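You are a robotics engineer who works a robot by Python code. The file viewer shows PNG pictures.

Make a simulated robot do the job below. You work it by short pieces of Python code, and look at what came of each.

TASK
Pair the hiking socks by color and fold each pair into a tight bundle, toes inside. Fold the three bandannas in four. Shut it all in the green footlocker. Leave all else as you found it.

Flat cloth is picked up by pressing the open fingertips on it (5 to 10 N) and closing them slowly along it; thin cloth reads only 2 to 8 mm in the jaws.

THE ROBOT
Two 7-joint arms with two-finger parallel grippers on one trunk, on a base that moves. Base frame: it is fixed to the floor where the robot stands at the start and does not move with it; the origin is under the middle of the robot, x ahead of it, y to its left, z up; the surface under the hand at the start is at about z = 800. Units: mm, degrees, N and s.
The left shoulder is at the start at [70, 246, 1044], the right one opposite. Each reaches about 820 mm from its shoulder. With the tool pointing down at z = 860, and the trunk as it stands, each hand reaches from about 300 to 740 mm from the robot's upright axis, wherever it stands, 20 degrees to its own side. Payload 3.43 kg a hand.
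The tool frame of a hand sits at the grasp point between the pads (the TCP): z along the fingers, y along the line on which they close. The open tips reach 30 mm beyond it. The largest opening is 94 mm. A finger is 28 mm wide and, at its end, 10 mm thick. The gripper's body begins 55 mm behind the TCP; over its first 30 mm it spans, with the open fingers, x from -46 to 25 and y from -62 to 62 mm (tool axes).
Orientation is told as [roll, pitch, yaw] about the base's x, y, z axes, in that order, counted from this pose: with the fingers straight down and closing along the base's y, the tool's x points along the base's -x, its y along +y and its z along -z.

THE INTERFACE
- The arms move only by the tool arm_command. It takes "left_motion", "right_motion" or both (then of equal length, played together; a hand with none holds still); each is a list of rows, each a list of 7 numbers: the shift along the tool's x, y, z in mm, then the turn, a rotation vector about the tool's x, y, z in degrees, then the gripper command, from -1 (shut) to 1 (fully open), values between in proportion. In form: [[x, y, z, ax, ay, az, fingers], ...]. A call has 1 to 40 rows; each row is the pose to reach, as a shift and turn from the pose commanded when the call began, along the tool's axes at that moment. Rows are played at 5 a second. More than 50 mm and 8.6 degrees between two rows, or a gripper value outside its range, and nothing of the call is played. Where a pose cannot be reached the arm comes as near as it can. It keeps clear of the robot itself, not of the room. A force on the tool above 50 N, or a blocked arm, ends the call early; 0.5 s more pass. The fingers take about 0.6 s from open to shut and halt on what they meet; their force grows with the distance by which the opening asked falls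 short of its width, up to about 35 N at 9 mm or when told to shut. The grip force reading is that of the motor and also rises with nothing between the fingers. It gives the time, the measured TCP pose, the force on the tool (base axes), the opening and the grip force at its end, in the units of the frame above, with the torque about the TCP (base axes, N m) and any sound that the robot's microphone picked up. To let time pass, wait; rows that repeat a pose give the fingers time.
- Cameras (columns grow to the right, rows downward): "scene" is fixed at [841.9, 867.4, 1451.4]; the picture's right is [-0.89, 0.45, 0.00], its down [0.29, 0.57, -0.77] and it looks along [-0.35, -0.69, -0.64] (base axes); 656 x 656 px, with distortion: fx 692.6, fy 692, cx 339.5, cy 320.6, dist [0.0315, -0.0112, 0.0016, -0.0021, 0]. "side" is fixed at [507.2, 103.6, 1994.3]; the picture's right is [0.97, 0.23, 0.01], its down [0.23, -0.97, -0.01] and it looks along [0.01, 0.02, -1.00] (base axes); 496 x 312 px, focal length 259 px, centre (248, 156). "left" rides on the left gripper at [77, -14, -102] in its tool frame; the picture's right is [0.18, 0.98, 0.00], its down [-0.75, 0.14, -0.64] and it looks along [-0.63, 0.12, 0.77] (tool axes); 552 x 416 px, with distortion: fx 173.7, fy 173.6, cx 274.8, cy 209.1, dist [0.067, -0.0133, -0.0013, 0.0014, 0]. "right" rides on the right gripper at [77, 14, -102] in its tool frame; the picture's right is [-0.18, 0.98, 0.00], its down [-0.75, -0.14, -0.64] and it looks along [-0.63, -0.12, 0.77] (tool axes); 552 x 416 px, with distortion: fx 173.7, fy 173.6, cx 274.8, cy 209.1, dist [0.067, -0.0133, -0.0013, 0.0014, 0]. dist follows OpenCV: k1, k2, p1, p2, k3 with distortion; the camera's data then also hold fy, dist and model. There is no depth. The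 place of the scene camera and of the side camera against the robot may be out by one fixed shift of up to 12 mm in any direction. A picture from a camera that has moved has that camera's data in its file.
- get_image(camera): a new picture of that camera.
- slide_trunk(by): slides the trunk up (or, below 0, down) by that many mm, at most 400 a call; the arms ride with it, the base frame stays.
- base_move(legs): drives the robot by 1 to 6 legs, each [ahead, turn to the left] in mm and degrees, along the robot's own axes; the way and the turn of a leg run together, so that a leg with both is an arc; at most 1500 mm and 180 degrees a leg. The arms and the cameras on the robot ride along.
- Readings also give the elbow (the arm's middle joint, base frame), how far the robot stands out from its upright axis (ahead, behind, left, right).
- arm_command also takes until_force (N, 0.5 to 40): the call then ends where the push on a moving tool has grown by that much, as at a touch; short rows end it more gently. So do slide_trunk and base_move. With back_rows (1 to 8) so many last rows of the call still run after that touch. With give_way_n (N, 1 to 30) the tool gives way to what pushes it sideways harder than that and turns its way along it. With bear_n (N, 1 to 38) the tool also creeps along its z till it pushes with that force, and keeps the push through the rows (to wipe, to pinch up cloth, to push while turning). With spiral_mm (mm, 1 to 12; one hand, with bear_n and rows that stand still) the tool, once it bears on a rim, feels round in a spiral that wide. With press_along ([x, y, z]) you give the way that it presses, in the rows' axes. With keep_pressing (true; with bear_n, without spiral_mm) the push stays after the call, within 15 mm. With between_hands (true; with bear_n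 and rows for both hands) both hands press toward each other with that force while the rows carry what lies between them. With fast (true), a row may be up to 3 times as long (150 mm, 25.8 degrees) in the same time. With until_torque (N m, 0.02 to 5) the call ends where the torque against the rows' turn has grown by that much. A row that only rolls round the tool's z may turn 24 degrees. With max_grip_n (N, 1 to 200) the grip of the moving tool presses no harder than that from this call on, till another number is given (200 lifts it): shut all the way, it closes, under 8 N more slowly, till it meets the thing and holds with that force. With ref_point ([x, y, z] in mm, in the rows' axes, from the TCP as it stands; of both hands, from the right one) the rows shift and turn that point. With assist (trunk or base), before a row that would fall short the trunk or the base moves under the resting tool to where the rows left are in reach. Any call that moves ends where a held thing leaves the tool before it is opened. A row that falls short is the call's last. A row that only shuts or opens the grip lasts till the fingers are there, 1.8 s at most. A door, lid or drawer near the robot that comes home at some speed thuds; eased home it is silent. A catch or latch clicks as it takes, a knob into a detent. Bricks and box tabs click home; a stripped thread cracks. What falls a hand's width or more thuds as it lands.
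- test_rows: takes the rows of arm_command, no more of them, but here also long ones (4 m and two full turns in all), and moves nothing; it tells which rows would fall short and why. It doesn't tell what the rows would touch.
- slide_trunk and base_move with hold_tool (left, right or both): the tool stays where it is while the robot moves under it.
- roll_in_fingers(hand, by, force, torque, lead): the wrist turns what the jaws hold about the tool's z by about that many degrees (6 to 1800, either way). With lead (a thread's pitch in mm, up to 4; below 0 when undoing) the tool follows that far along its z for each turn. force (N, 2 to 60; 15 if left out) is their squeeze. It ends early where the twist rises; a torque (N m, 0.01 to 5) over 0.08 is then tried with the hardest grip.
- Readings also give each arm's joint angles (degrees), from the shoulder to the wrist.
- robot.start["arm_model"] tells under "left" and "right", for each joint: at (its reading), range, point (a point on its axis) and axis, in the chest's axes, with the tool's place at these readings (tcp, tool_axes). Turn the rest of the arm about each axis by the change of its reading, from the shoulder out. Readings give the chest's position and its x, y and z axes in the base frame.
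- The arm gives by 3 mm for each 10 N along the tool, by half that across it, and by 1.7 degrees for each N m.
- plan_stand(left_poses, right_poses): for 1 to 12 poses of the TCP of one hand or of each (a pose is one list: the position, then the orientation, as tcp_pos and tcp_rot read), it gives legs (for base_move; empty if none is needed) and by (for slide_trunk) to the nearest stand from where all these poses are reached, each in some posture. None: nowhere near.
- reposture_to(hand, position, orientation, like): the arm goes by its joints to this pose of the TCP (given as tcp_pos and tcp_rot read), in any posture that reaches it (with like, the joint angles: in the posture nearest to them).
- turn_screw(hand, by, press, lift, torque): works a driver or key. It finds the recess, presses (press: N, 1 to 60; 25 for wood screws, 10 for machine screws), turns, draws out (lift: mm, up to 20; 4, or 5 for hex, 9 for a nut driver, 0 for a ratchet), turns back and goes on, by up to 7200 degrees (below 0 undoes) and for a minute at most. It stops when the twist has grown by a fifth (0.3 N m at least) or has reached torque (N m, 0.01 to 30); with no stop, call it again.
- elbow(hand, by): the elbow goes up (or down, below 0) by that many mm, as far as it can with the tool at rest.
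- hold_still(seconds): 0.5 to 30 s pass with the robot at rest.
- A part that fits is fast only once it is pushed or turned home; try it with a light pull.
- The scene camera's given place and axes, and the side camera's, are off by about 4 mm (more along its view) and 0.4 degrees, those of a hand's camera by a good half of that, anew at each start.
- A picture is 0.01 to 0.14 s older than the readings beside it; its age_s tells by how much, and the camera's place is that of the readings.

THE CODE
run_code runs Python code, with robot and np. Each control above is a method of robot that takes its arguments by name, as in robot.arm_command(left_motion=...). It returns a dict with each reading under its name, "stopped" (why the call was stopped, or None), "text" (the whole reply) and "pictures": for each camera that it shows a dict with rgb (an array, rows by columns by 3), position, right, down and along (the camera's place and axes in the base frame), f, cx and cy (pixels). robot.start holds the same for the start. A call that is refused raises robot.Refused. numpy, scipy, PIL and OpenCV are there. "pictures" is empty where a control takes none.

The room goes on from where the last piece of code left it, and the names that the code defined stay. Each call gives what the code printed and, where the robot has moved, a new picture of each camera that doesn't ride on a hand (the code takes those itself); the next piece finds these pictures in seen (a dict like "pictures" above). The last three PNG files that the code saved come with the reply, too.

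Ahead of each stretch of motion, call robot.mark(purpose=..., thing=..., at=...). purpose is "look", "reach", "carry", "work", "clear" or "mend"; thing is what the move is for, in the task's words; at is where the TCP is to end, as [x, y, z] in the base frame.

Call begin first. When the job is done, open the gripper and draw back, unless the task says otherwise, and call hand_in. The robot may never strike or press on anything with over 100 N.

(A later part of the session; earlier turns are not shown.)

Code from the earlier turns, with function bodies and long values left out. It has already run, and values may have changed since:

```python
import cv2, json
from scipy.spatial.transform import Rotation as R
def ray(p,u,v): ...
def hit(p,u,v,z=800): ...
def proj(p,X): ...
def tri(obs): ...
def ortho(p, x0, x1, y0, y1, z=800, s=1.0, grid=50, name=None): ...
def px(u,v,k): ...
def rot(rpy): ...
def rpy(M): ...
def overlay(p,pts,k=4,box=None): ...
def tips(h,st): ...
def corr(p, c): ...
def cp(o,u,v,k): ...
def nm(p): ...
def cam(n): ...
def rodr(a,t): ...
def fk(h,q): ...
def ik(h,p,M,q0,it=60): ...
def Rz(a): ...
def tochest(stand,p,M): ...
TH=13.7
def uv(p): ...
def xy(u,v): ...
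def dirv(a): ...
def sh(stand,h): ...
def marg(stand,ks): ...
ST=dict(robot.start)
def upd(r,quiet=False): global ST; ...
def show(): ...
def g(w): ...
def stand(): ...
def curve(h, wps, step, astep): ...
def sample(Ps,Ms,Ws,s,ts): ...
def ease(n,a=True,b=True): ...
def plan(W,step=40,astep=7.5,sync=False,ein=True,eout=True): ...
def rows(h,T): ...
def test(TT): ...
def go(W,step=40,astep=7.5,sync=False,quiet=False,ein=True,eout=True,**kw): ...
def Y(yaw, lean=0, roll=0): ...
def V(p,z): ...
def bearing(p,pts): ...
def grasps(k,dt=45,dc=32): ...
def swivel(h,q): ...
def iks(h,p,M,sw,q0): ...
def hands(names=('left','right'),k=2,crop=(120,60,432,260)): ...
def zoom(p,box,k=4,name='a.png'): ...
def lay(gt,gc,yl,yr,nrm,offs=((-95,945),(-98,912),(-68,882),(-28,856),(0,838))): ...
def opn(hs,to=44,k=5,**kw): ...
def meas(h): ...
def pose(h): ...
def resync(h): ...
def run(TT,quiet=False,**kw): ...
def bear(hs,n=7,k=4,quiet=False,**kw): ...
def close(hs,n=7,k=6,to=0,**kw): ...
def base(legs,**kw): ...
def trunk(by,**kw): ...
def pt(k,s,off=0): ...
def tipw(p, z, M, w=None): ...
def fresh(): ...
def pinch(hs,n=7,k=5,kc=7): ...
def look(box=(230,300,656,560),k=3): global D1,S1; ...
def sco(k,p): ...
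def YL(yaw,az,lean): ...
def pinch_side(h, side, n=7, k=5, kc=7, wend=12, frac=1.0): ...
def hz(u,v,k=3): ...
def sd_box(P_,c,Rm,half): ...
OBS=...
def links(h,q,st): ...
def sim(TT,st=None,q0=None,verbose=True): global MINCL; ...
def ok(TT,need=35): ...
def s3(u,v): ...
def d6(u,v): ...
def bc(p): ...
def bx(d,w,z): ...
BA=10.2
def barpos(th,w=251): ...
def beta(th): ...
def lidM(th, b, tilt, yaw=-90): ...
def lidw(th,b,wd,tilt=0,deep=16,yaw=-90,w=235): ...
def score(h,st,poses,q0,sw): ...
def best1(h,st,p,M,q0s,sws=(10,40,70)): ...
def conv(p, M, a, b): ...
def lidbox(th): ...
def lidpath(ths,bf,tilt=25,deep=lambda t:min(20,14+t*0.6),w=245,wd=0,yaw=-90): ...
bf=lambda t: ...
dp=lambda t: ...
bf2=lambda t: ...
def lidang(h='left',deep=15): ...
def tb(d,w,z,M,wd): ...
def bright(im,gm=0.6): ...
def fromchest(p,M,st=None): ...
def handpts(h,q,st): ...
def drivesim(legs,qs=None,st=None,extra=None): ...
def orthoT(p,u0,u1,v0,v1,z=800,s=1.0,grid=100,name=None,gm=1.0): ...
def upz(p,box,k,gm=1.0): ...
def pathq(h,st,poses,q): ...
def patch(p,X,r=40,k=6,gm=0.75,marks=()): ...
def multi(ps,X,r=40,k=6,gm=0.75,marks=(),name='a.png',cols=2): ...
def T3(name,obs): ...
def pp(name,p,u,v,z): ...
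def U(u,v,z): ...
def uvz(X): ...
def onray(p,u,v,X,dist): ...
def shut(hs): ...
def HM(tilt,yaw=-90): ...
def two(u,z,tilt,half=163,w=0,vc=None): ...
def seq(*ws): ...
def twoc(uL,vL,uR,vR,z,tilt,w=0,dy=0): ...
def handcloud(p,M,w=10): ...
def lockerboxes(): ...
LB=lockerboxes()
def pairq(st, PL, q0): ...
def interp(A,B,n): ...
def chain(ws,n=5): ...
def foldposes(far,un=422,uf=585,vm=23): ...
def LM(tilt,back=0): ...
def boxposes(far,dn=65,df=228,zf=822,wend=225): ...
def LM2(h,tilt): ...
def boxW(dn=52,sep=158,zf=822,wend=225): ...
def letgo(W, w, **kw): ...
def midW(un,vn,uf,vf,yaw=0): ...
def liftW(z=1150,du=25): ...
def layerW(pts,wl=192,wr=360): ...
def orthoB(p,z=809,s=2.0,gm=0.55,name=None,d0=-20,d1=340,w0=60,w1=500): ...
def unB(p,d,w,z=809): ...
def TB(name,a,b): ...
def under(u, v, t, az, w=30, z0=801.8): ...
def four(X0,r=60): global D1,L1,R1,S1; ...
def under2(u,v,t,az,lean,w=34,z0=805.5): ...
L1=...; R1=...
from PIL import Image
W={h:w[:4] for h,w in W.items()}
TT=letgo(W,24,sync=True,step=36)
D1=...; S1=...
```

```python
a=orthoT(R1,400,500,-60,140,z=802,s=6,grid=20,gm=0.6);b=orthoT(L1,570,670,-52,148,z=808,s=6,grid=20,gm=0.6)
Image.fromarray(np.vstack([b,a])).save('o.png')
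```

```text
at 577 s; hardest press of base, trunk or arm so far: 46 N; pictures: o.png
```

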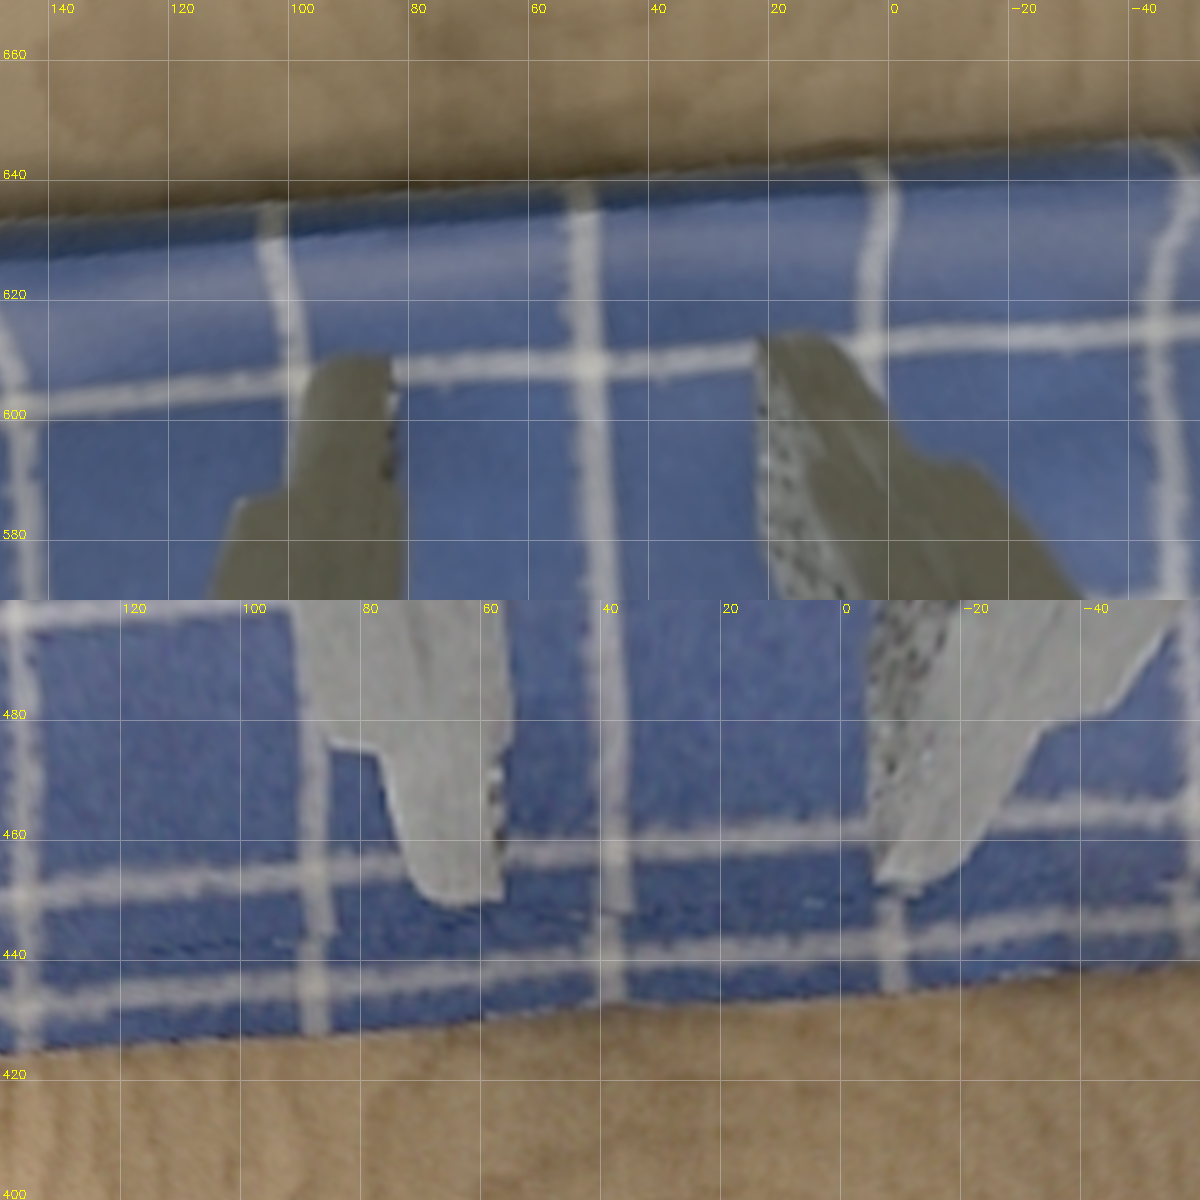

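```python
W={'left':[tipw(xy(620,49.5),809,Y(TH+2.9-180,2),44)],'right':[tipw(xy(431.5,39),807,Y(TH+2.9,-2),44)]}
TT=plan(W,step=18,sync=True)
if ok(TT,need=20):
    robot.mark(purpose='reach',thing='blue bandanna, middle of the folded strip',at=[float(x) for x in W['right'][-1][0]])
    run(TT,quiet=True)
    robot.mark(purpose='work',thing='blue bandanna, pinch for the second fold',at=[float(x) for x in W['right'][-1][0]])
    pinch(['left','right'],7,k=5,kc=5)
    hands(k=3,crop=(160,90,400,260))
```

```text
left n 5 maxerr 0.4 qend [  78.   -1.   70.   45.  -64.  -78. -104.] qmin [  78.   -1.   70.   45.  -64.  -82. -104.] qmax [  83.    3.   70.   53.  -62.  -78. -101.] clear table 114 elbow end [ 315.  352. 1154.]
right n 5 maxerr 0.3 qend [  99.    8.   47.  101.   75.   56. -109.] qmin [  99.    8.   47.  101.   75.   56. -112.] qmax [ 105.   11.   49.  106.   78.   59. -109.] clear table 112 elbow end [ 417. -112. 1251.]
TEST every row is in reach
bear [(834.5, 1.6), (831.0, 11.0)]
bear [(832.5, 3.9), (831.0, 7.8)]
bear [(832.3, 5.8), (831.0, 7.8)]
t 589.0 stopped: None base [13.1, 74.5, 11.4] chest [11.8, 74.0, 1222.8]
  left [589.3, 194.2, 832.1] [0.4, 2.1, -163.4] F [-0.6, -0.3, 6.6] w 2.5 gf 10.2 q [78.0, -2.1, 67.9, 43.7, -62.6, -76.5, -106.0] el [315.0, 348.0, 1152.0]
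  right [408.5, 140.1, 831.0] [0.0, -2.4, 16.5] F [1.2, -1.1, 7.6] w 1.8 gf 30.8 q [98.6, 7.0, 47.0, 100.2, 74.5, 55.1, -108.7] el [417.0, -110.0, 1246.0]
  > left joints allow a turn about the tool's z of: [60.0, -290.0]
  > right joints allow a turn about the tool's z of: [360.0, -60.0]
  > hardest press of base, trunk or arm so far: 46 N
  > stops so far: 1
at 589 s; hardest press of base, trunk or arm so far: 46 N; pictures: scene, side, h.png
```

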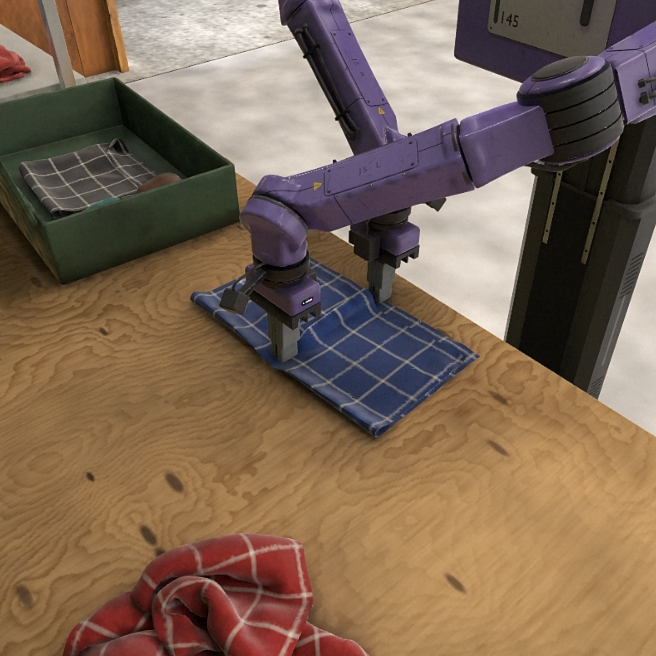

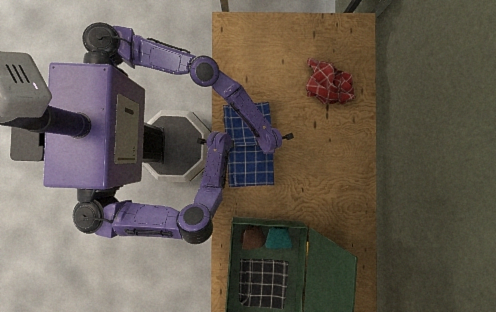

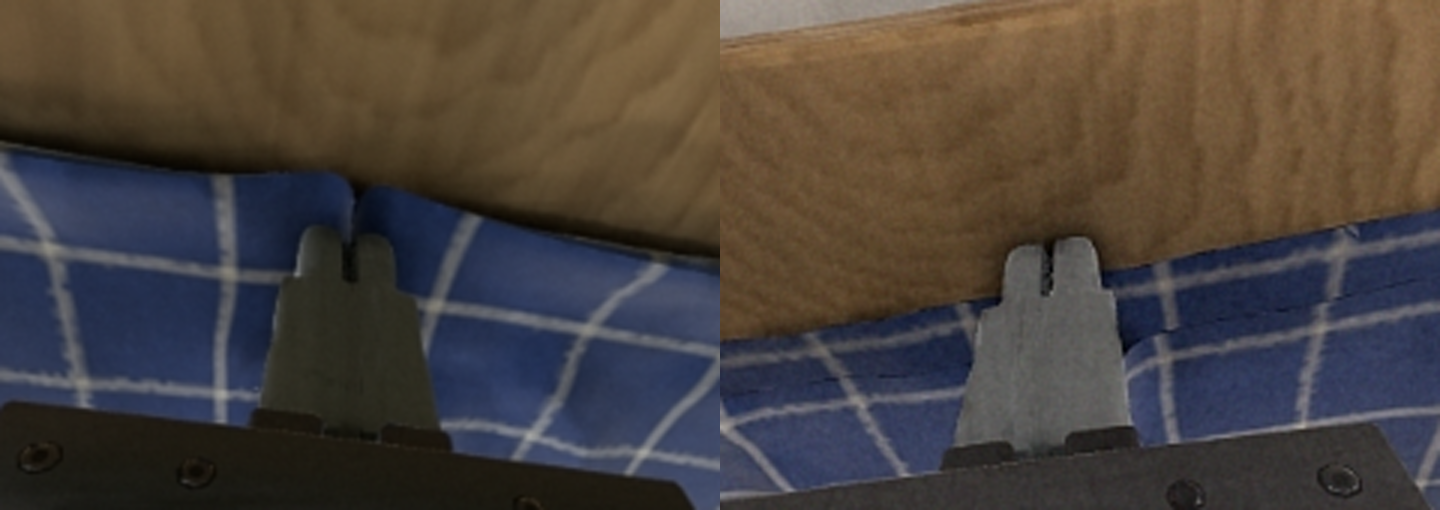

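```python
W=liftW(1150,25)
TT=plan(W,step=34,sync=True)
print(pairq(stand(),{h:list(zip(T[0],T[1])) for h,T in TT.items()},{h:np.array(ST[h+'_joint angles']) for h in TT})[:4])
if ok(TT,need=20):
    robot.mark(purpose='work',thing='blue bandanna, second fold',at=[float(x) for x in W['right'][-1][0]])
    run(TT)
    look((180,60,500,400),4)
    hands(k=2,crop=(60,0,492,360))
```

```text
(0.2, 22, 42, (260, 'right', 'front'))
left n 13 maxerr 0.2 qend [ 112.    8.   80.   59.  -41. -103.  -93.] qmin [  80.   -1.   68.   47.  -62. -103. -105.] qmax [112.   9.  80.  65. -41. -77. -93.] clear table 119 elbow end [ 296.  394. 1325.]
right n 13 maxerr 0.2 qend [ 138.   25.   68.  114.   93.   80. -129.] qmin [ 100.    8.   48.  102.   74.   56. -129.] qmax [ 138.   25.   68.  117.   93.   80. -108.] clear table 118 elbow end [ 336. -213. 1419.]
TEST every row is in reach
t 592.0 stopped: None base [13.1, 74.5, 11.4] chest [13.3, 74.6, 1223.6]
  left [611.0, 200.1, 1178.8] [5.0, 9.4, -163.0] F [-0.8, 0.6, -0.6] w 2.5 gf 9.7 q [111.7, 7.3, 79.1, 58.1, -40.2, -103.0, -92.9] el [299.0, 391.0, 1326.0]
  right [429.4, 143.0, 1178.5] [4.1, -15.2, 16.1] F [0.8, 0.3, -1.0] w 1.8 gf 30.6 q [137.3, 25.3, 68.3, 113.0, 93.2, 81.0, -129.7] el [340.0, -212.0, 1417.0]
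  > left joints allow a turn about the tool's z of: [90.0, -300.0]
  > right joints allow a turn about the tool's z of: [300.0, -40.0]
  > hardest press of base, trunk or arm so far: 46 N
  > stops so far: 1
at 593 s; hardest press of base, trunk or arm so far: 46 N; pictures: scene, side, z.png, h.png
```

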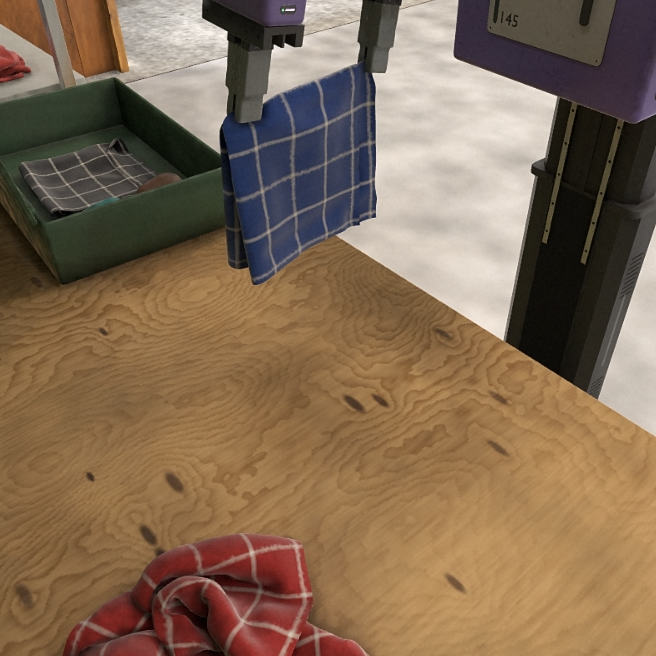

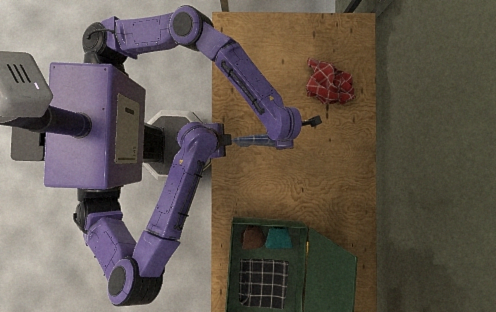

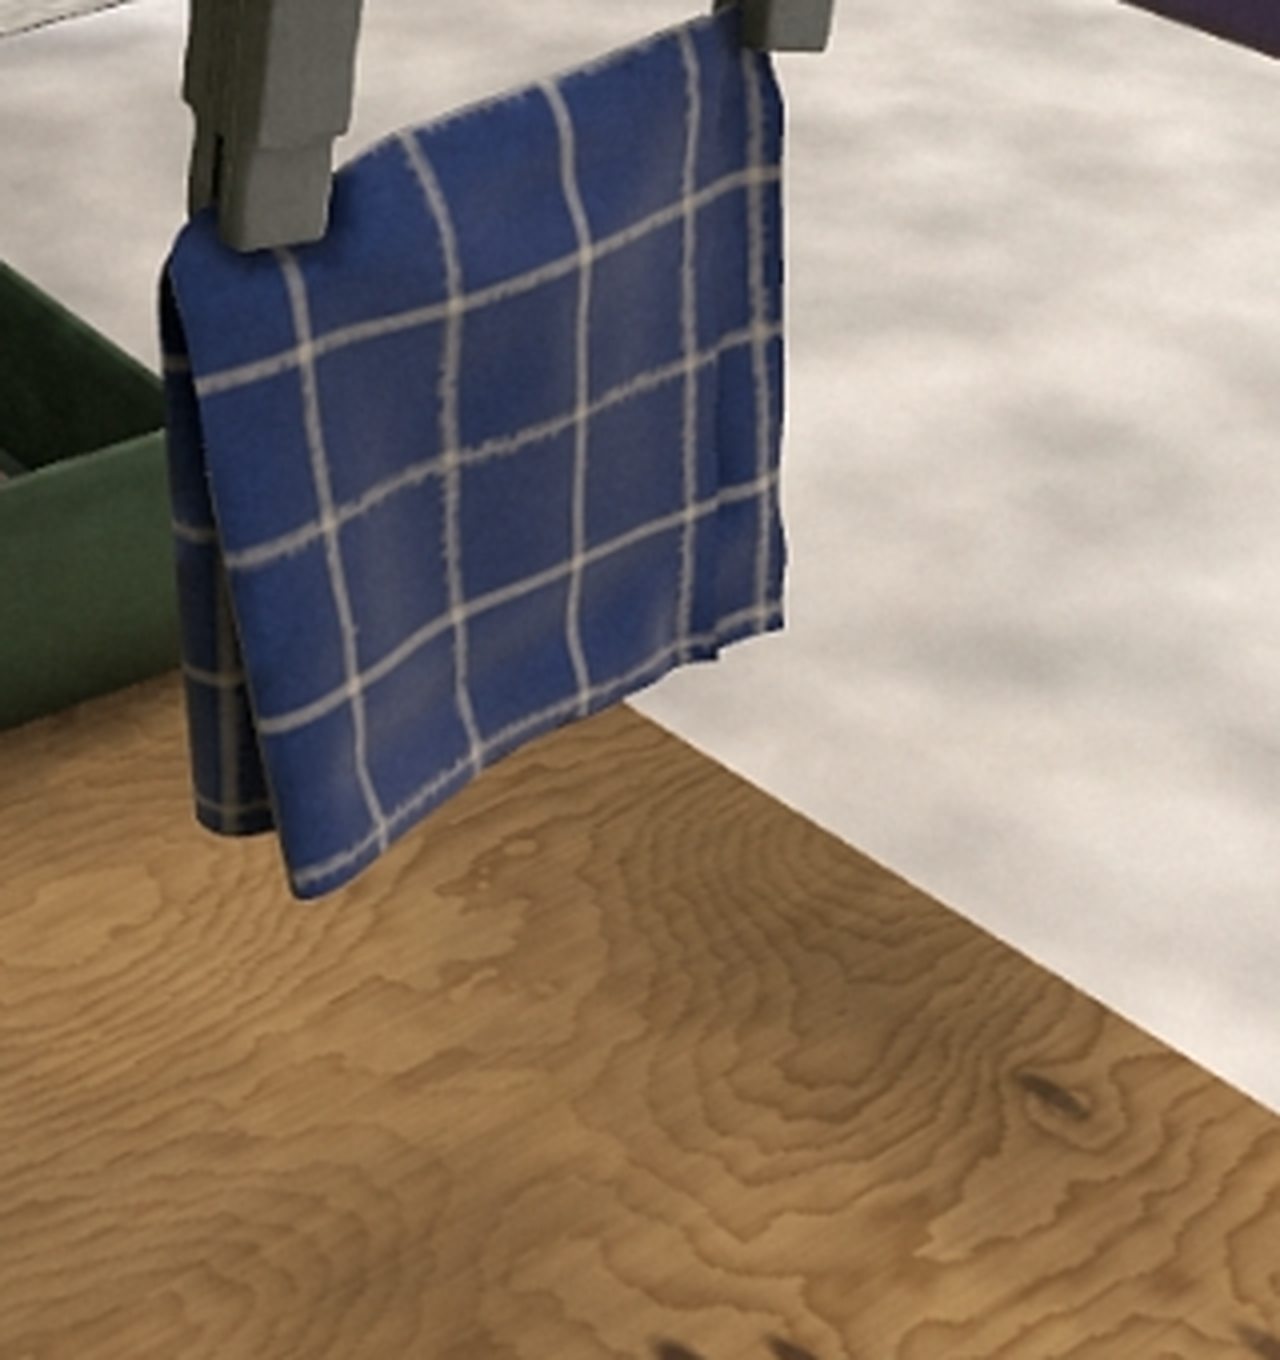

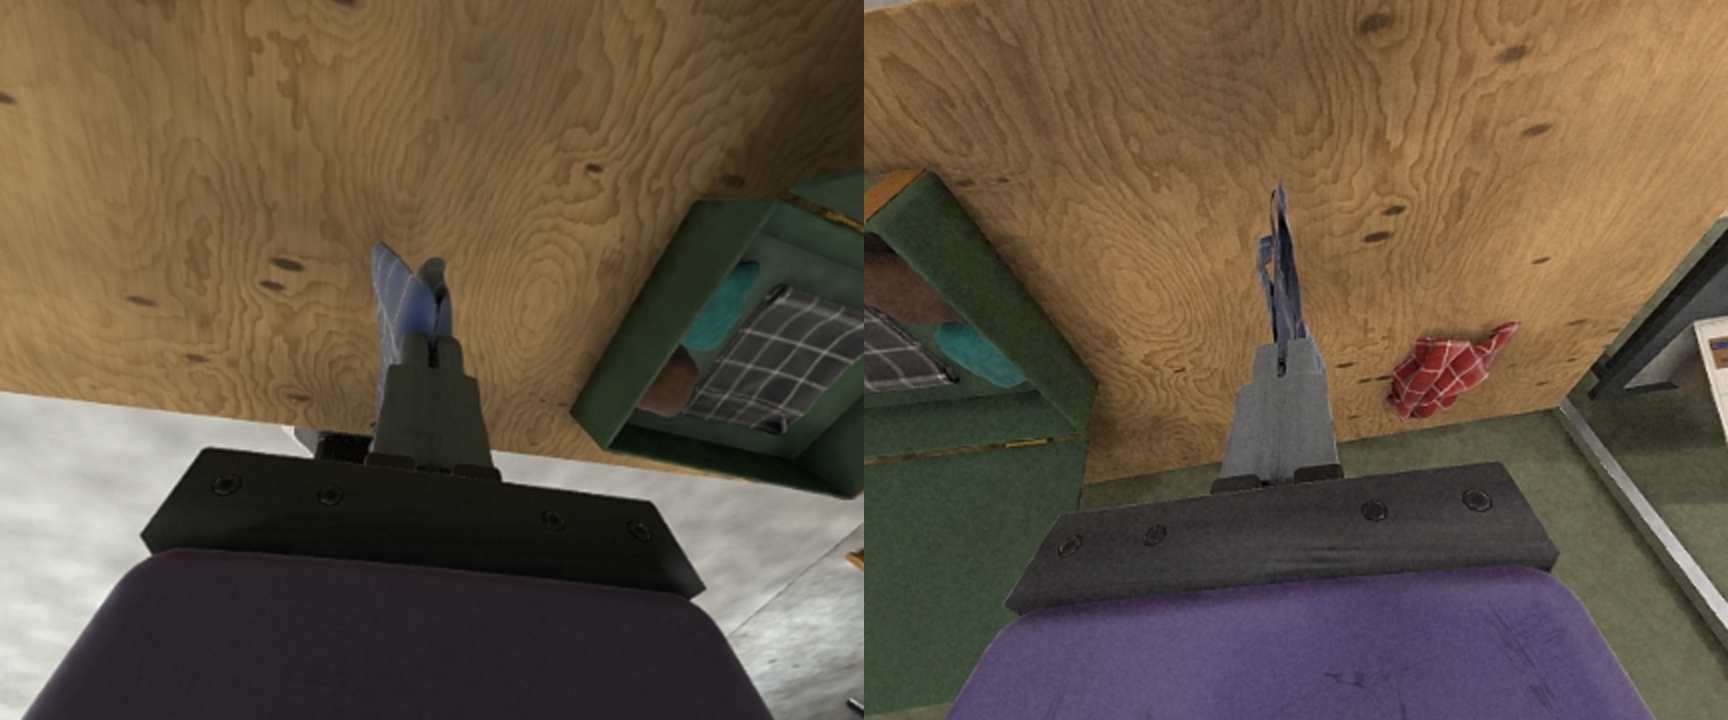

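```python
from scipy.optimize import least_squares
def endof(legs,st=None):
    x,y,hd,z=st or stand()
    for a,t in legs:
        n=40
        for i in range(n):
            hd+=t/n/2;x+=a/n*np.cos(np.radians(hd));y+=a/n*np.sin(np.radians(hd));hd+=t/n/2
    return np.r_[uv((x,y)),hd-TH]
def legsto(tgt,arc=105,x0=(-76,400,56)):
    f=lambda x:[[0,x[0]],[x[1],0],[arc,x[2]]]
    s=least_squares(lambda x:(endof(f(x))-tgt)*[1,1,5],x0);return [[round(float(a),1) for a in l] for l in f(s.x)]
def boxW2(dn=52,sep=188,zf=832,wend=215,pts=((248,1120,10),(250,1020,10),(228,992,12),(185,972,14),(128,935,17),(60,880,21),(0,None,25))):
    return {h:[tipw(bx(dn+(sep if h=='left' else 0),wend+w,0)[:2],z or zf,LM2(h,t),0) for w,z,t in pts] for h in('left','right')}
q0={h:np.array(ST[h+'_joint angles']) for h in('left','right')}
print('sep',np.linalg.norm((meas('left')[0]+30*meas('left')[1][:,2])-(meas('right')[0]+30*meas('right')[1][:,2])))
for tgt in [(190,-420,-20),(180,-440,-20),(200,-440,-15),(170,-440,-15),(200,-460,-10),(200,-400,-25),(210,-440,-25)]:
    st=(*xy(*tgt[:2]),tgt[2]+TH,stand()[3])
    W=boxW2(dn=50)
    PL={h:chain([conv(*meas(h),stand(),st)+(0,)]+W[h],4) for h in W}
    r=pairq(st,PL,q0);print(tgt,r[:4],{h:q.round(0) for h,q in r[4].items()})
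L=legsto(np.array([190,-420,-20]));print(L);drivesim(L)
```

```text
sep 187.38855892124752
(190, -420, -20) (0.4, 6, 33, (1, 'left', 'lid')) {'left': array([  94.,   37.,   52.,  105., -102.,  -35.,  -73.]), 'right': array([  99.,  -17.,   52.,   96.,   70.,   88., -115.])}
(180, -440, -20) (0.5, 3, 34, (1, 'left', 'lid')) {'left': array([  93.,   42.,   54.,  106., -100.,  -36.,  -78.]), 'right': array([  97.,  -20.,   53.,   90.,   69.,   91., -117.])}
(200, -440, -15) (0.4, 4, 32, (1, 'left', 'lid')) {'left': array([  94.,   34.,   53.,  105., -100.,  -35.,  -76.]), 'right': array([  98.,  -15.,   53.,   98.,   69.,   90., -110.])}
(170, -440, -15) (4.2, 3, 28, (1, 'left', 'lid')) {'left': array([ 74.,  40.,  77.,  99., -96., -51., -88.]), 'right': array([  98.,  -16.,   52.,   93.,   72.,   89., -115.])}
(200, -460, -10) (8.2, 3, 23, (1, 'left', 'lid')) {'left': array([ 70.,  38.,  81., 102., -99., -55., -87.]), 'right': array([  75.,   -1.,   69.,   99.,   33.,  121., -123.])}
(200, -400, -25) (2.2, 3, 37, (1, 'left', 'lid')) {'left': array([  95.,   41.,   50.,  109., -109.,  -36.,  -63.]), 'right': array([ 101.,  -20.,   51.,   97.,   72.,   85., -116.])}
(210, -440, -25) (0.5, 3, 37, (1, 'left', 'lid')) {'left': array([  95.,   50.,   50.,  116., -113.,  -38.,  -64.]), 'right': array([  90.,  -20.,   58.,   92.,   57.,  100., -120.])}
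[[0.0, -75.0], [424.0, 0.0], [105.0, 57.3]]
end 284 -363 -6 uv [ 190. -420.] [((15, 284, -363, -6), ('left', 'lid')), ((41, 210, -320, -55), ('left', 'postR')), ((163, 284, -363, -6), ('right', 'postR')), ((169, 202, -305, -64), ('body', 'table')), ((175, 268, -360, -15), ('body', 'locker'))]
at 593 s; hardest press of base, trunk or arm so far: 46 N; pictures: none, as the robot has not moved
```

```python
print(OBS['lid'],LB['lid'],OBS['postR'])
for arc in (105,180,260,340):
    L=legsto(np.array([185,-415,-20]),arc=arc,x0=(-76,500-arc,56));print(L);drivesim(L)
st=(*xy(185,-415),-20+TH,stand()[3])
W=boxW2(dn=36)
q=q0;prev={h:conv(*meas(h),stand(),st)+(0,) for h in W}
print({h:bc(prev[h][0]) for h in W})
for i in range(len(W['left'])):
    r=pairq(st,{h:chain([prev[h],W[h][i]],4) for h in W},q);q=r[4];prev={h:W[h][i] for h in W}
    print(i,r[:4],{h:x.round(0) for h,x in q.items()})
```

```text
(array([ 912.6, -347.2, 1064.8]), array([[-0.2, -0.2,  1. ],
       [-0. ,  1. ,  0.2],
       [-1. ,  0. , -0.2]]), array([161., 248.,   6.])) (array([ 912.6, -347.2, 1064.8]), array([[-0.2, -0.2,  1. ],
       [-0. ,  1. ,  0.2],
       [-1. ,  0. , -0.2]]), array([161., 248.,   6.])) (array([ 675., -945., 1200.]), array([[ 1. , -0.2,  0. ],
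       [ 0.2,  1. ,  0. ],
       [ 0. ,  0. ,  1. ]]), array([  25.,   25., 1200.]))
[[0.0, -75.5], [417.9, 0.0], [105.0, 57.8]]
end 278 -360 -6 uv [ 185. -415.] [((21, 278, -360, -6), ('left', 'lid')), ((46, 204, -316, -55), ('left', 'postR')), ((170, 278, -360, -6), ('right', 'postR')), ((173, 196, -301, -64), ('body', 'table')), ((178, 267, -358, -12), ('body', 'locker'))]
[[0.0, -80.0], [354.0, 0.0], [180.0, 62.4]]
end 278 -359 -6 uv [ 185. -415.] [((20, 278, -359, -6), ('left', 'lid')), ((87, 164, -294, -53), ('left', 'postR')), ((170, 278, -359, -6), ('right', 'postR')), ((179, 278, -359, -6), ('body', 'locker')), ((203, 278, -359, -6), ('right', 'lid'))]
[[0.0, -85.6], [286.3, 0.0], [260.0, 67.9]]
end 278 -359 -6 uv [ 185. -415.] [((21, 278, -359, -6), ('left', 'lid')), ((120, 135, -284, -50), ('left', 'postR')), ((170, 278, -359, -6), ('right', 'postR')), ((179, 278, -359, -6), ('body', 'locker')), ((204, 278, -359, -6), ('right', 'lid'))]
[[0.0, -92.1], [218.8, 0.0], [340.0, 74.4]]
end 278 -359 -6 uv [ 185. -415.] [((21, 278, -359, -6), ('left', 'lid')), ((145, 107, -268, -50), ('left', 'postR')), ((170, 278, -359, -6), ('right', 'postR')), ((179, 278, -359, -6), ('body', 'locker')), ((204, 278, -359, -6), ('right', 'lid'))]
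{'left': array([ 318.6,  314. , 1178.8]), 'right': array([ 131.3,  279.6, 1178.5])}
0 (0.1, 5, 34, (47, 'left', 'lid')) {'left': array([110., -17.,  77.,  44., -41., -96., -74.]), 'right': array([ 152.,   51.,   47.,  129.,   85.,  101., -167.])}
1 (0.0, 7, 35, (55, 'left', 'lid')) {'left': array([102., -16.,  71.,  49., -50., -83., -76.]), 'right': array([ 140.,   50.,   42.,  133.,   76.,   87., -153.])}
2 (0.4, 9, 37, (49, 'left', 'lid')) {'left': array([102.,  -9.,  69.,  61., -55., -75., -74.]), 'right': array([ 134.,   44.,   44.,  133.,   73.,   84., -144.])}
3 (0.0, 11, 37, (45, 'left', 'lid')) {'left': array([103.,   1.,  67.,  76., -61., -67., -71.]), 'right': array([ 127.,   33.,   49.,  132.,   72.,   83., -134.])}
4 (0.0, 13, 37, (27, 'right', 'front')) {'left': array([103.,  13.,  62.,  91., -72., -57., -69.]), 'right': array([ 118.,   18.,   53.,  126.,   70.,   83., -122.])}
5 (0.0, 20, 37, (15, 'right', 'front')) {'left': array([100.,  25.,  56., 102., -89., -45., -68.]), 'right': array([ 108.,   -0.,   54.,  114.,   68.,   85., -114.])}
6 (0.0, 7, 37, (-1, 'right', 'front')) {'left': array([  95.,   36.,   51.,  106., -104.,  -35.,  -69.]), 'right': array([  99.,  -16.,   52.,   98.,   69.,   89., -113.])}
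at 593 s; hardest press of base, trunk or arm so far: 46 N; pictures: none, as the robot has not moved
```

```python
def LM3(h,tilt,ll=9,lr=1):
    return R.from_rotvec(np.radians(tilt)*np.r_[dirv(BA+180),0]).as_matrix()@(Y(BA-180,ll) if h=='left' else Y(BA,lr))
PTS=((248,1090,8),(250,1020,10),(228,992,12),(185,972,14),(128,935,17),(60,880,20),(0,None,23))
def boxW2(dn=52,sep=187,zf=832,wend=215,pts=PTS,ll=9,lr=1):
    return {h:[tipw(bx(dn+(sep if h=='left' else 0),wend+w,0)[:2],z or zf,LM3(h,t,ll,lr if i else -6),0) for i,(w,z,t) in enumerate(pts)] for h in('left','right')}
for tgt in [(165,-420,-20),(160,-430,-20),(165,-420,-24),(175,-425,-24),(155,-415,-17),(170,-400,-24),(165,-440,-22)]:
    st=(*xy(*tgt[:2]),tgt[2]+TH,stand()[3])
    W=boxW2(dn=45)
    q=q0;prev={h:conv(*meas(h),stand(),st)+(0,) for h in W};out=[]
    for i in range(len(W['left'])):
        r=pairq(st,{h:chain([prev[h],W[h][i]],4) for h in W},q);q=r[4];prev={h:W[h][i] for h in W}
        out.append((r[0],r[1],r[2],r[3][0]))
    print(tgt,out,{h:x.round(0) for h,x in q.items()})
    L=legsto(np.array(tgt),arc=200,x0=(-76,300,56));print(L);drivesim(L)
```

```text
(165, -420, -20) [(0.2, 3, 47, 43), (0.5, 4, 23, 47), (0.5, 9, 24, 41), (0.4, 17, 28, 37), (0.0, 21, 29, 29), (0.0, 21, 29, 18), (0.0, 6, 29, 8)] {'left': array([ 94.,  36.,  54., 101., -95., -38., -78.]), 'right': array([  99.,  -17.,   52.,   92.,   74.,   86., -119.])}
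[[0.0, -84.1], [338.6, 0.0], [200.0, 66.4]]
end 260 -369 -6 uv [ 165. -420.] [((40, 260, -369, -6), ('left', 'lid')), ((91, 143, -305, -52), ('left', 'postR')), ((174, 260, -369, -6), ('right', 'postR')), ((191, 260, -369, -6), ('body', 'locker')), ((222, 114, -249, -73), ('body', 'table'))]
(160, -430, -20) [(0.1, 7, 47, 44), (0.5, 8, 24, 47), (0.4, 11, 25, 41), (0.4, 20, 28, 37), (0.0, 23, 29, 29), (0.0, 19, 29, 18), (0.0, 4, 29, 8)] {'left': array([ 93.,  38.,  55., 102., -95., -38., -81.]), 'right': array([  99.,  -19.,   52.,   89.,   75.,   86., -120.])}
[[0.0, -84.8], [347.9, 0.0], [200.0, 67.1]]
end 257 -380 -6 uv [ 160. -430.] [((44, 257, -380, -6), ('left', 'lid')), ((82, 147, -322, -49), ('left', 'postR')), ((167, 257, -380, -6), ('right', 'postR')), ((193, 257, -380, -6), ('body', 'locker')), ((222, 112, -259, -73), ('body', 'table'))]
(165, -420, -24) [(0.0, 11, 51, 47), (0.5, 12, 27, 47), (0.3, 17, 28, 41), (0.4, 23, 29, 37), (0.0, 25, 29, 29), (0.0, 16, 29, 18), (0.4, 3, 29, 8)] {'left': array([  94.,   43.,   53.,  105., -100.,  -38.,  -75.]), 'right': array([  97.,  -20.,   53.,   88.,   72.,   88., -123.])}
[[0.0, -83.4], [334.5, 0.0], [200.0, 61.7]]
end 260 -369 -10 uv [ 165. -420.] [((50, 260, -369, -10), ('left', 'lid')), ((92, 150, -305, -50), ('left', 'postR')), ((182, 260, -369, -10), ('right', 'postR')), ((185, 260, -369, -10), ('body', 'locker')), ((220, 260, -369, -10), ('body', 'table'))]
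(175, -425, -24) [(0.0, 13, 53, 43), (0.5, 14, 29, 47), (0.3, 18, 29, 41), (0.4, 20, 29, 37), (0.0, 23, 29, 29), (0.0, 16, 29, 18), (0.0, 3, 29, 8)] {'left': array([  94.,   44.,   53.,  108., -102.,  -39.,  -72.]), 'right': array([  97.,  -20.,   54.,   89.,   71.,   89., -122.])}
[[0.0, -82.1], [341.1, 0.0], [200.0, 60.5]]
end 271 -371 -10 uv [ 175. -425.] [((39, 271, -371, -10), ('left', 'lid')), ((88, 154, -300, -53), ('left', 'postR')), ((172, 271, -371, -10), ('right', 'postR')), ((179, 271, -371, -10), ('body', 'locker')), ((210, 271, -371, -10), ('body', 'table'))]
(155, -415, -17) [(21.6, 3, 51, 43), (18.7, 3, 20, 47), (5.5, 3, 20, 41), (0.5, 12, 24, 37), (0.0, 20, 28, 29), (0.0, 25, 28, 18), (0.0, 10, 25, 8)] {'left': array([ 72.,  37.,  82.,  95., -96., -56., -86.]), 'right': array([  99.,  -13.,   52.,   93.,   73.,   87., -119.])}
[[0.0, -85.9], [335.6, 0.0], [200.0, 71.2]]
end 249 -367 -3 uv [ 155. -415.] [((45, 249, -367, -3), ('left', 'lid')), ((95, 135, -310, -50), ('left', 'postR')), ((180, 249, -367, -3), ('right', 'postR')), ((202, 249, -367, -3), ('body', 'locker')), ((224, 103, -249, -75), ('body', 'table'))]
(170, -400, -24) [(0.1, 6, 49, 46), (0.5, 7, 26, 47), (0.5, 11, 26, 41), (0.4, 20, 29, 37), (0.0, 23, 29, 29), (0.0, 20, 29, 18), (0.0, 6, 29, 8)] {'left': array([  95.,   38.,   52.,  104., -100.,  -38.,  -72.]), 'right': array([  99.,  -17.,   52.,   92.,   73.,   86., -121.])}
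[[0.0, -82.5], [315.5, 0.0], [200.0, 60.8]]
end 260 -348 -10 uv [ 170. -400.] [((46, 260, -348, -10), ('left', 'lid')), ((113, 143, -277, -53), ('left', 'postR')), ((183, 260, -348, -10), ('body', 'locker')), ((196, 260, -348, -10), ('right', 'postR')), ((215, 260, -348, -10), ('body', 'table'))]
(165, -440, -22) [(0.0, 14, 52, 44), (0.5, 15, 28, 47), (0.3, 18, 28, 41), (0.5, 21, 29, 37), (0.0, 24, 29, 29), (0.0, 15, 29, 18), (0.0, 3, 29, 8)] {'left': array([ 93.,  44.,  54., 106., -99., -39., -78.]), 'right': array([  95.,  -20.,   55.,   87.,   70.,   91., -122.])}
[[0.0, -83.9], [356.4, 0.0], [200.0, 64.3]]
end 265 -388 -8 uv [ 165. -440.] [((43, 265, -388, -8), ('left', 'lid')), ((72, 152, -324, -51), ('left', 'postR')), ((160, 265, -388, -8), ('right', 'postR')), ((187, 265, -388, -8), ('body', 'locker')), ((220, 120, -265, -73), ('body', 'table'))]
at 593 s; hardest press of base, trunk or arm so far: 46 N; pictures: none, as the robot has not moved
```

```python
L=legsto(np.array([168,-412,-22]),arc=200,x0=(-80,300,60));print(L);e=drivesim(L)
robot.mark(purpose='carry',thing='blue bandanna, to the footlocker',at=[float(x) for x in conv(*meas('right'),stand(),e)[0]])
base(L);fresh()
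s=stand();print(uv(s[:2]),s[2]-TH)
look((0,0,330,330),4);hands(k=2,crop=(60,0,492,360))
```

```text
[[0.0, -83.3], [329.1, 0.0], [200.0, 63.6]]
end 261 -361 -8 uv [ 168. -412.] [((42, 261, -361, -8), ('left', 'lid')), ((99, 147, -296, -51), ('left', 'postR')), ((183, 261, -361, -8), ('right', 'postR')), ((187, 261, -361, -8), ('body', 'locker')), ((221, 115, -238, -72), ('body', 'table'))]
t 601.5 stopped: None base [260.0, -357.2, -9.3] chest [260.3, -356.9, 1223.6]
  left [863.7, -450.9, 1177.4] [5.0, 9.4, 176.3] F [0.3, 0.8, -0.4] w 2.5 gf 9.6 q [111.8, 7.4, 78.8, 58.3, -40.2, -102.8, -93.0] el [639.0, -162.0, 1326.0]
  right [673.9, -441.0, 1177.9] [4.1, -15.3, -4.6] F [0.3, 0.3, 0.1] w 1.8 gf 30.4 q [137.3, 25.5, 68.2, 113.2, 93.0, 80.9, -129.6] el [463.0, -741.0, 1417.0]
  > hardest press of base, trunk or arm so far: 46 N
  > stops so far: 1
[ 168.4 -408.4] -23.069074186264608
at 603 s; hardest press of base, trunk or arm so far: 46 N; pictures: scene, side, z.png, h.png
```

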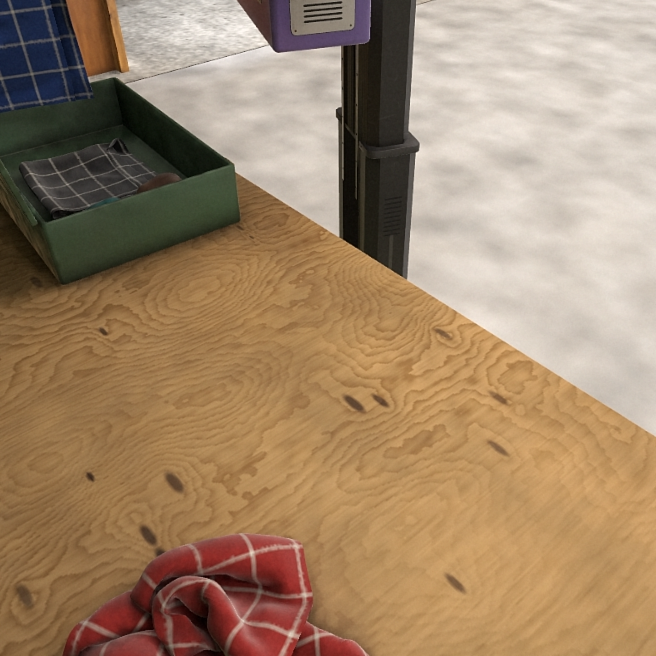

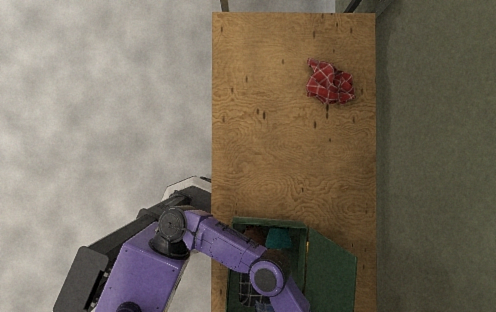

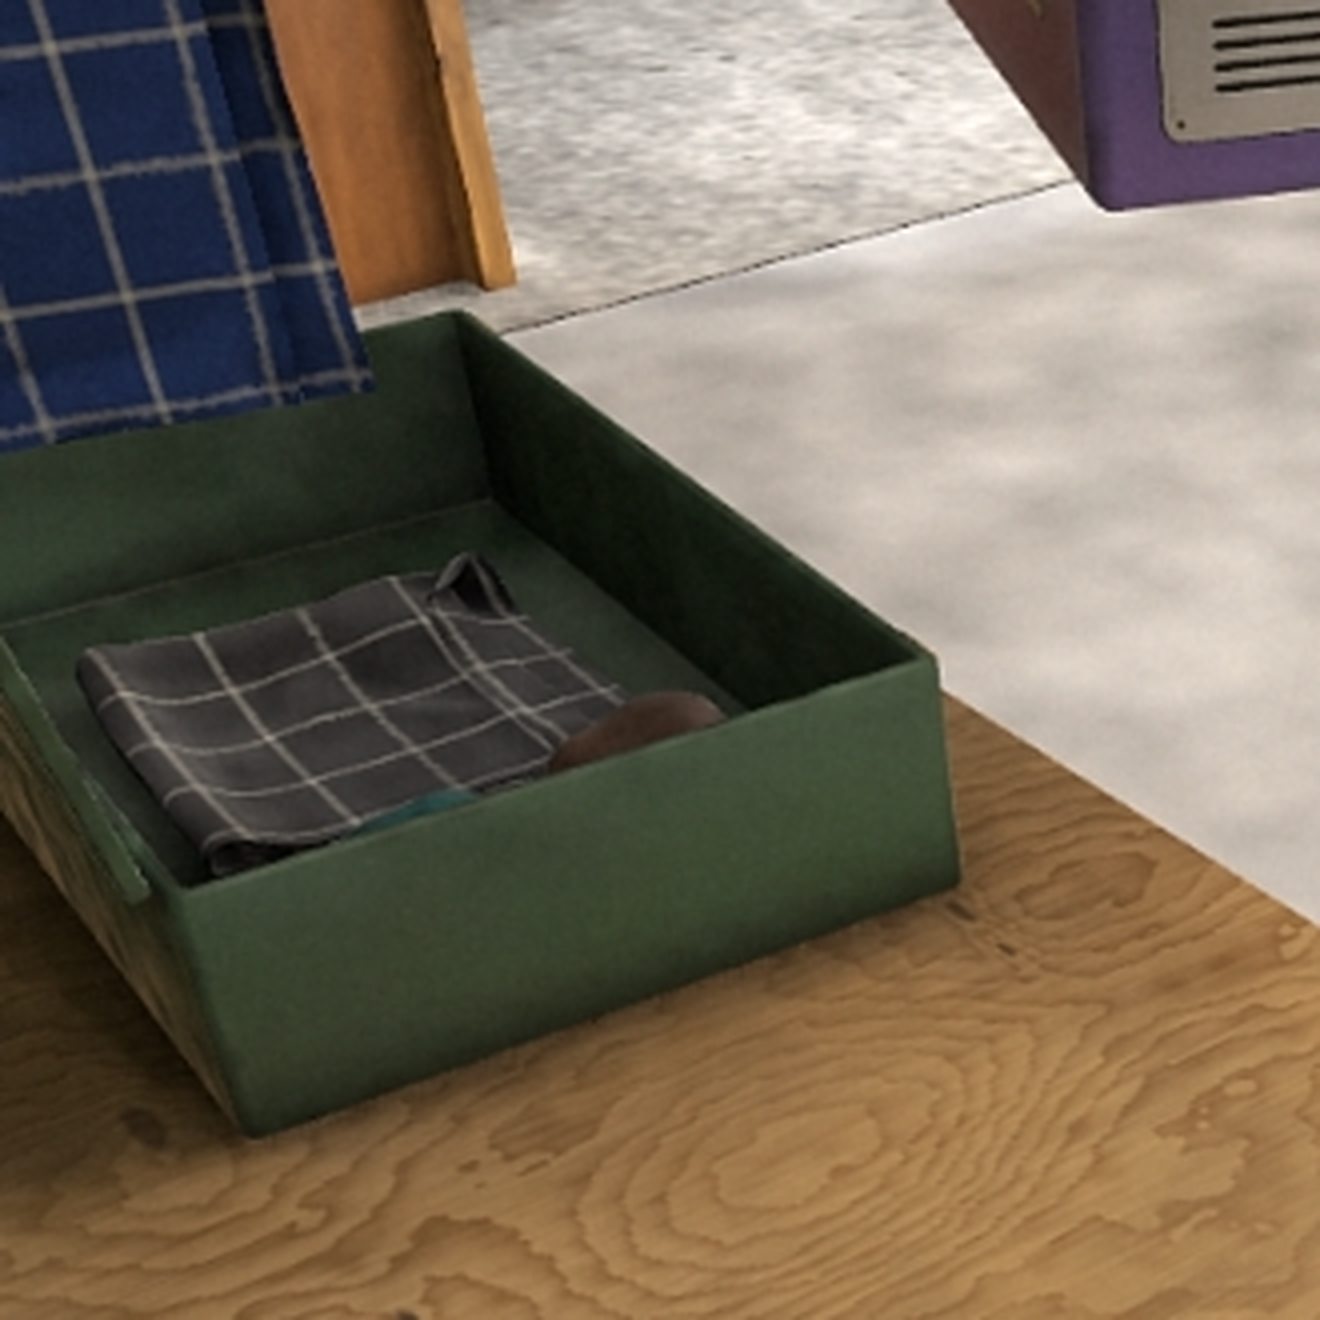

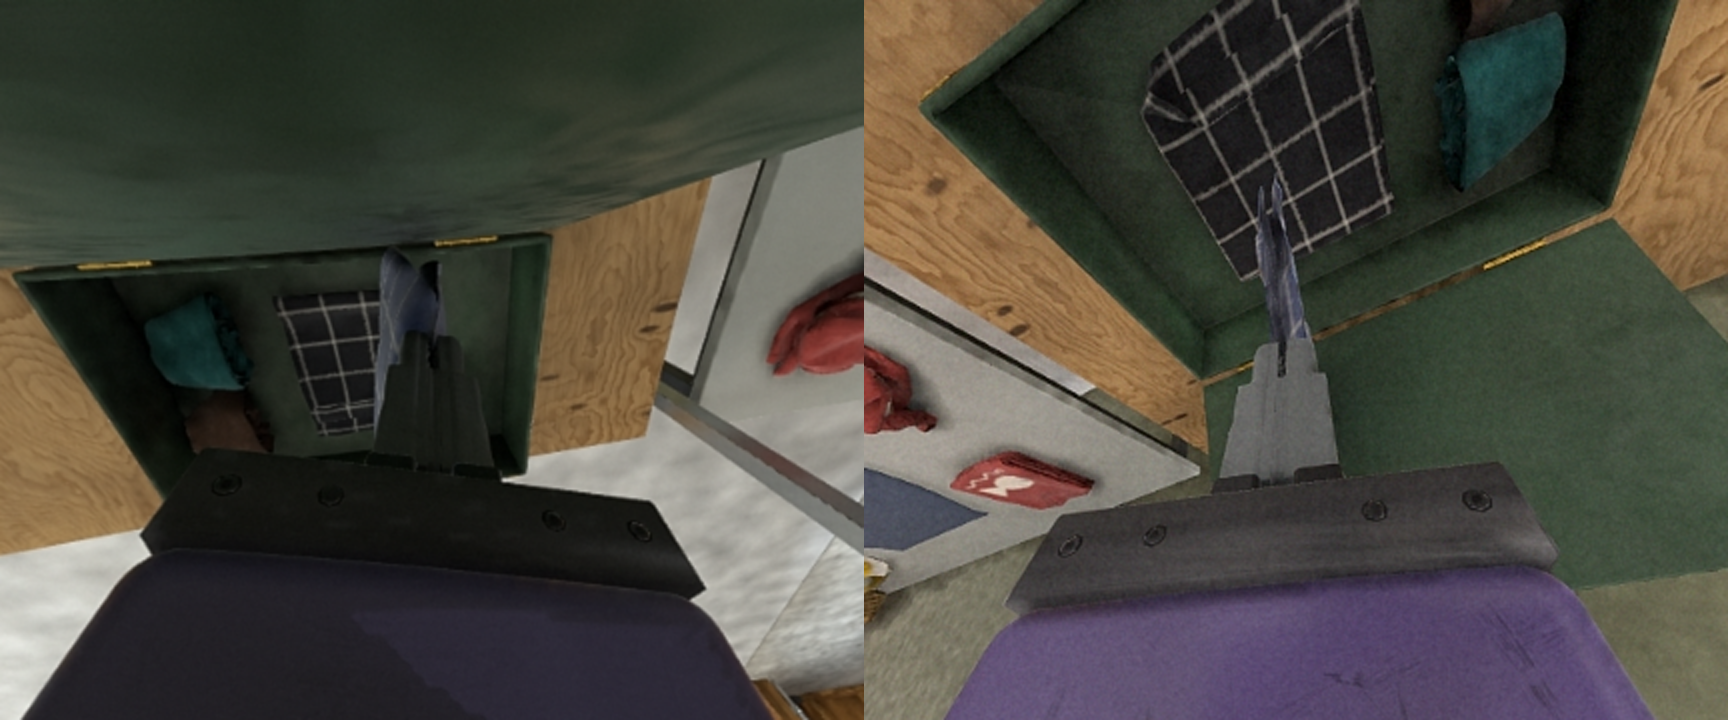

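```python
PTS=((225,1110,7),(246,1030,10),(228,994,12),(185,972,14),(128,935,17),(60,882,20),(0,None,23))
W=boxW2(dn=46,zf=835,wend=215,pts=PTS)
TT=plan(W,step=24,sync=True)
q0={h:np.array(ST[h+'_joint angles']) for h in W}
print(pairq(stand(),{h:list(zip(T[0],T[1])) for h,T in TT.items()},q0)[:4],len(TT['left'][0]))
ok(TT,need=5)
for i in range(0,len(TT['left'][0]),2): print(i,[bc(T[0][i]+30*T[1][i][:,2]) for T in TT.values()])
```

```text
(0.5, 5, 25, (7, 'left', 'lid')) 26
left n 26 maxerr 0.5 qend [ 95.  38.  52. 104. -98. -38. -74.] qmin [  95.  -13.   52.   46.  -98. -102.  -91.] qmax [113.  38.  78. 104. -39. -38. -72.] clear locker 17 elbow end [ 634.   -5. 1227.]
right n 26 maxerr 0.5 qend [ 100.  -18.   52.   91.   74.   86. -121.] qmin [ 100.  -18.   46.   91.   74.   82. -162.] qmax [ 145.   45.   67.  125.   93.   91. -121.] clear locker 19 elbow end [ 571. -546. 1250.]
TEST every row is in reach
0 [array([ 289.1,  351.9, 1147.7]), array([ 107.4,  309.8, 1148.7])]
2 [array([ 265. ,  384.1, 1143. ]), array([  81.4,  359.9, 1143.7])]
4 [array([ 245.1,  413.5, 1131.6]), array([  60. ,  404.6, 1131.9])]
6 [array([ 234.2,  435.4, 1115.2]), array([  47.7,  434.6, 1115.3])]
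8 [array([ 232.3,  451.3, 1083.7]), array([  44.9,  451.6, 1083.7])]
10 [array([ 233. ,  460.9, 1032.3]), array([  46. ,  460.9, 1032.3])]
12 [array([233. , 440.9, 992.1]), array([ 46. , 440.9, 992.1])]
14 [array([233. , 399.5, 971.7]), array([ 46. , 399.5, 971.7])]
16 [array([233. , 360.9, 947.4]), array([ 46. , 360.9, 947.4])]
18 [array([233. , 323.8, 920.8]), array([ 46. , 323.8, 920.8])]
20 [array([233. , 287.9, 892.2]), array([ 46. , 287.9, 892.2])]
22 [array([233. , 251.9, 863.9]), array([ 46. , 251.9, 863.9])]
24 [array([233. , 221.3, 839.9]), array([ 46. , 221.3, 839.9])]
at 603 s; hardest press of base, trunk or arm so far: 46 N; pictures: scene, side
```

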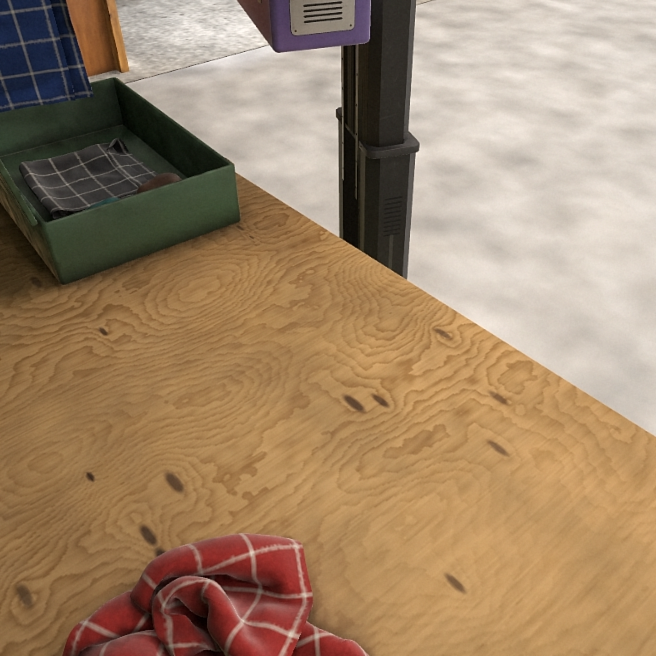

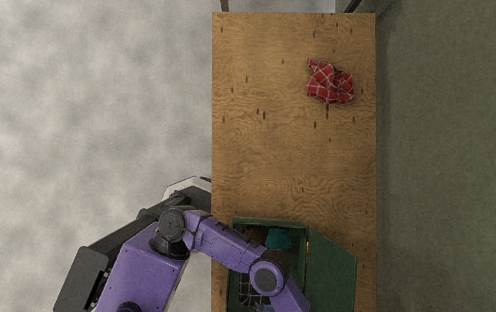

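```python
L1=cam('left');R1=cam('right')
a=orthoB(L1,z=909,s=1.6,gm=0.5,d0=-40,d1=380,w0=-30,w1=530);b=orthoB(R1,z=909,s=1.6,gm=0.5,d0=-40,d1=380,w0=-30,w1=530)
Image.fromarray(np.hstack([a,b])).save('o.png')
for ll,lr in((9,1),(11,1),(12,0),(13,0)):
    W=boxW2(dn=46,zf=835,wend=215,pts=PTS,ll=ll,lr=lr);TT=plan(W,step=24,sync=True)
    print(ll,lr,pairq(stand(),{h:list(zip(T[0],T[1])) for h,T in TT.items()},q0)[:4])
```

```text
9 1 (0.5, 5, 25, (7, 'left', 'lid'))
11 1 (0.5, 5, 19, (13, 'right', 'front'))
12 0 (0.5, 5, 20, (11, 'right', 'front'))
13 0 (0.5, 5, 17, (11, 'right', 'front'))
at 603 s; hardest press of base, trunk or arm so far: 46 N; pictures: o.png
```

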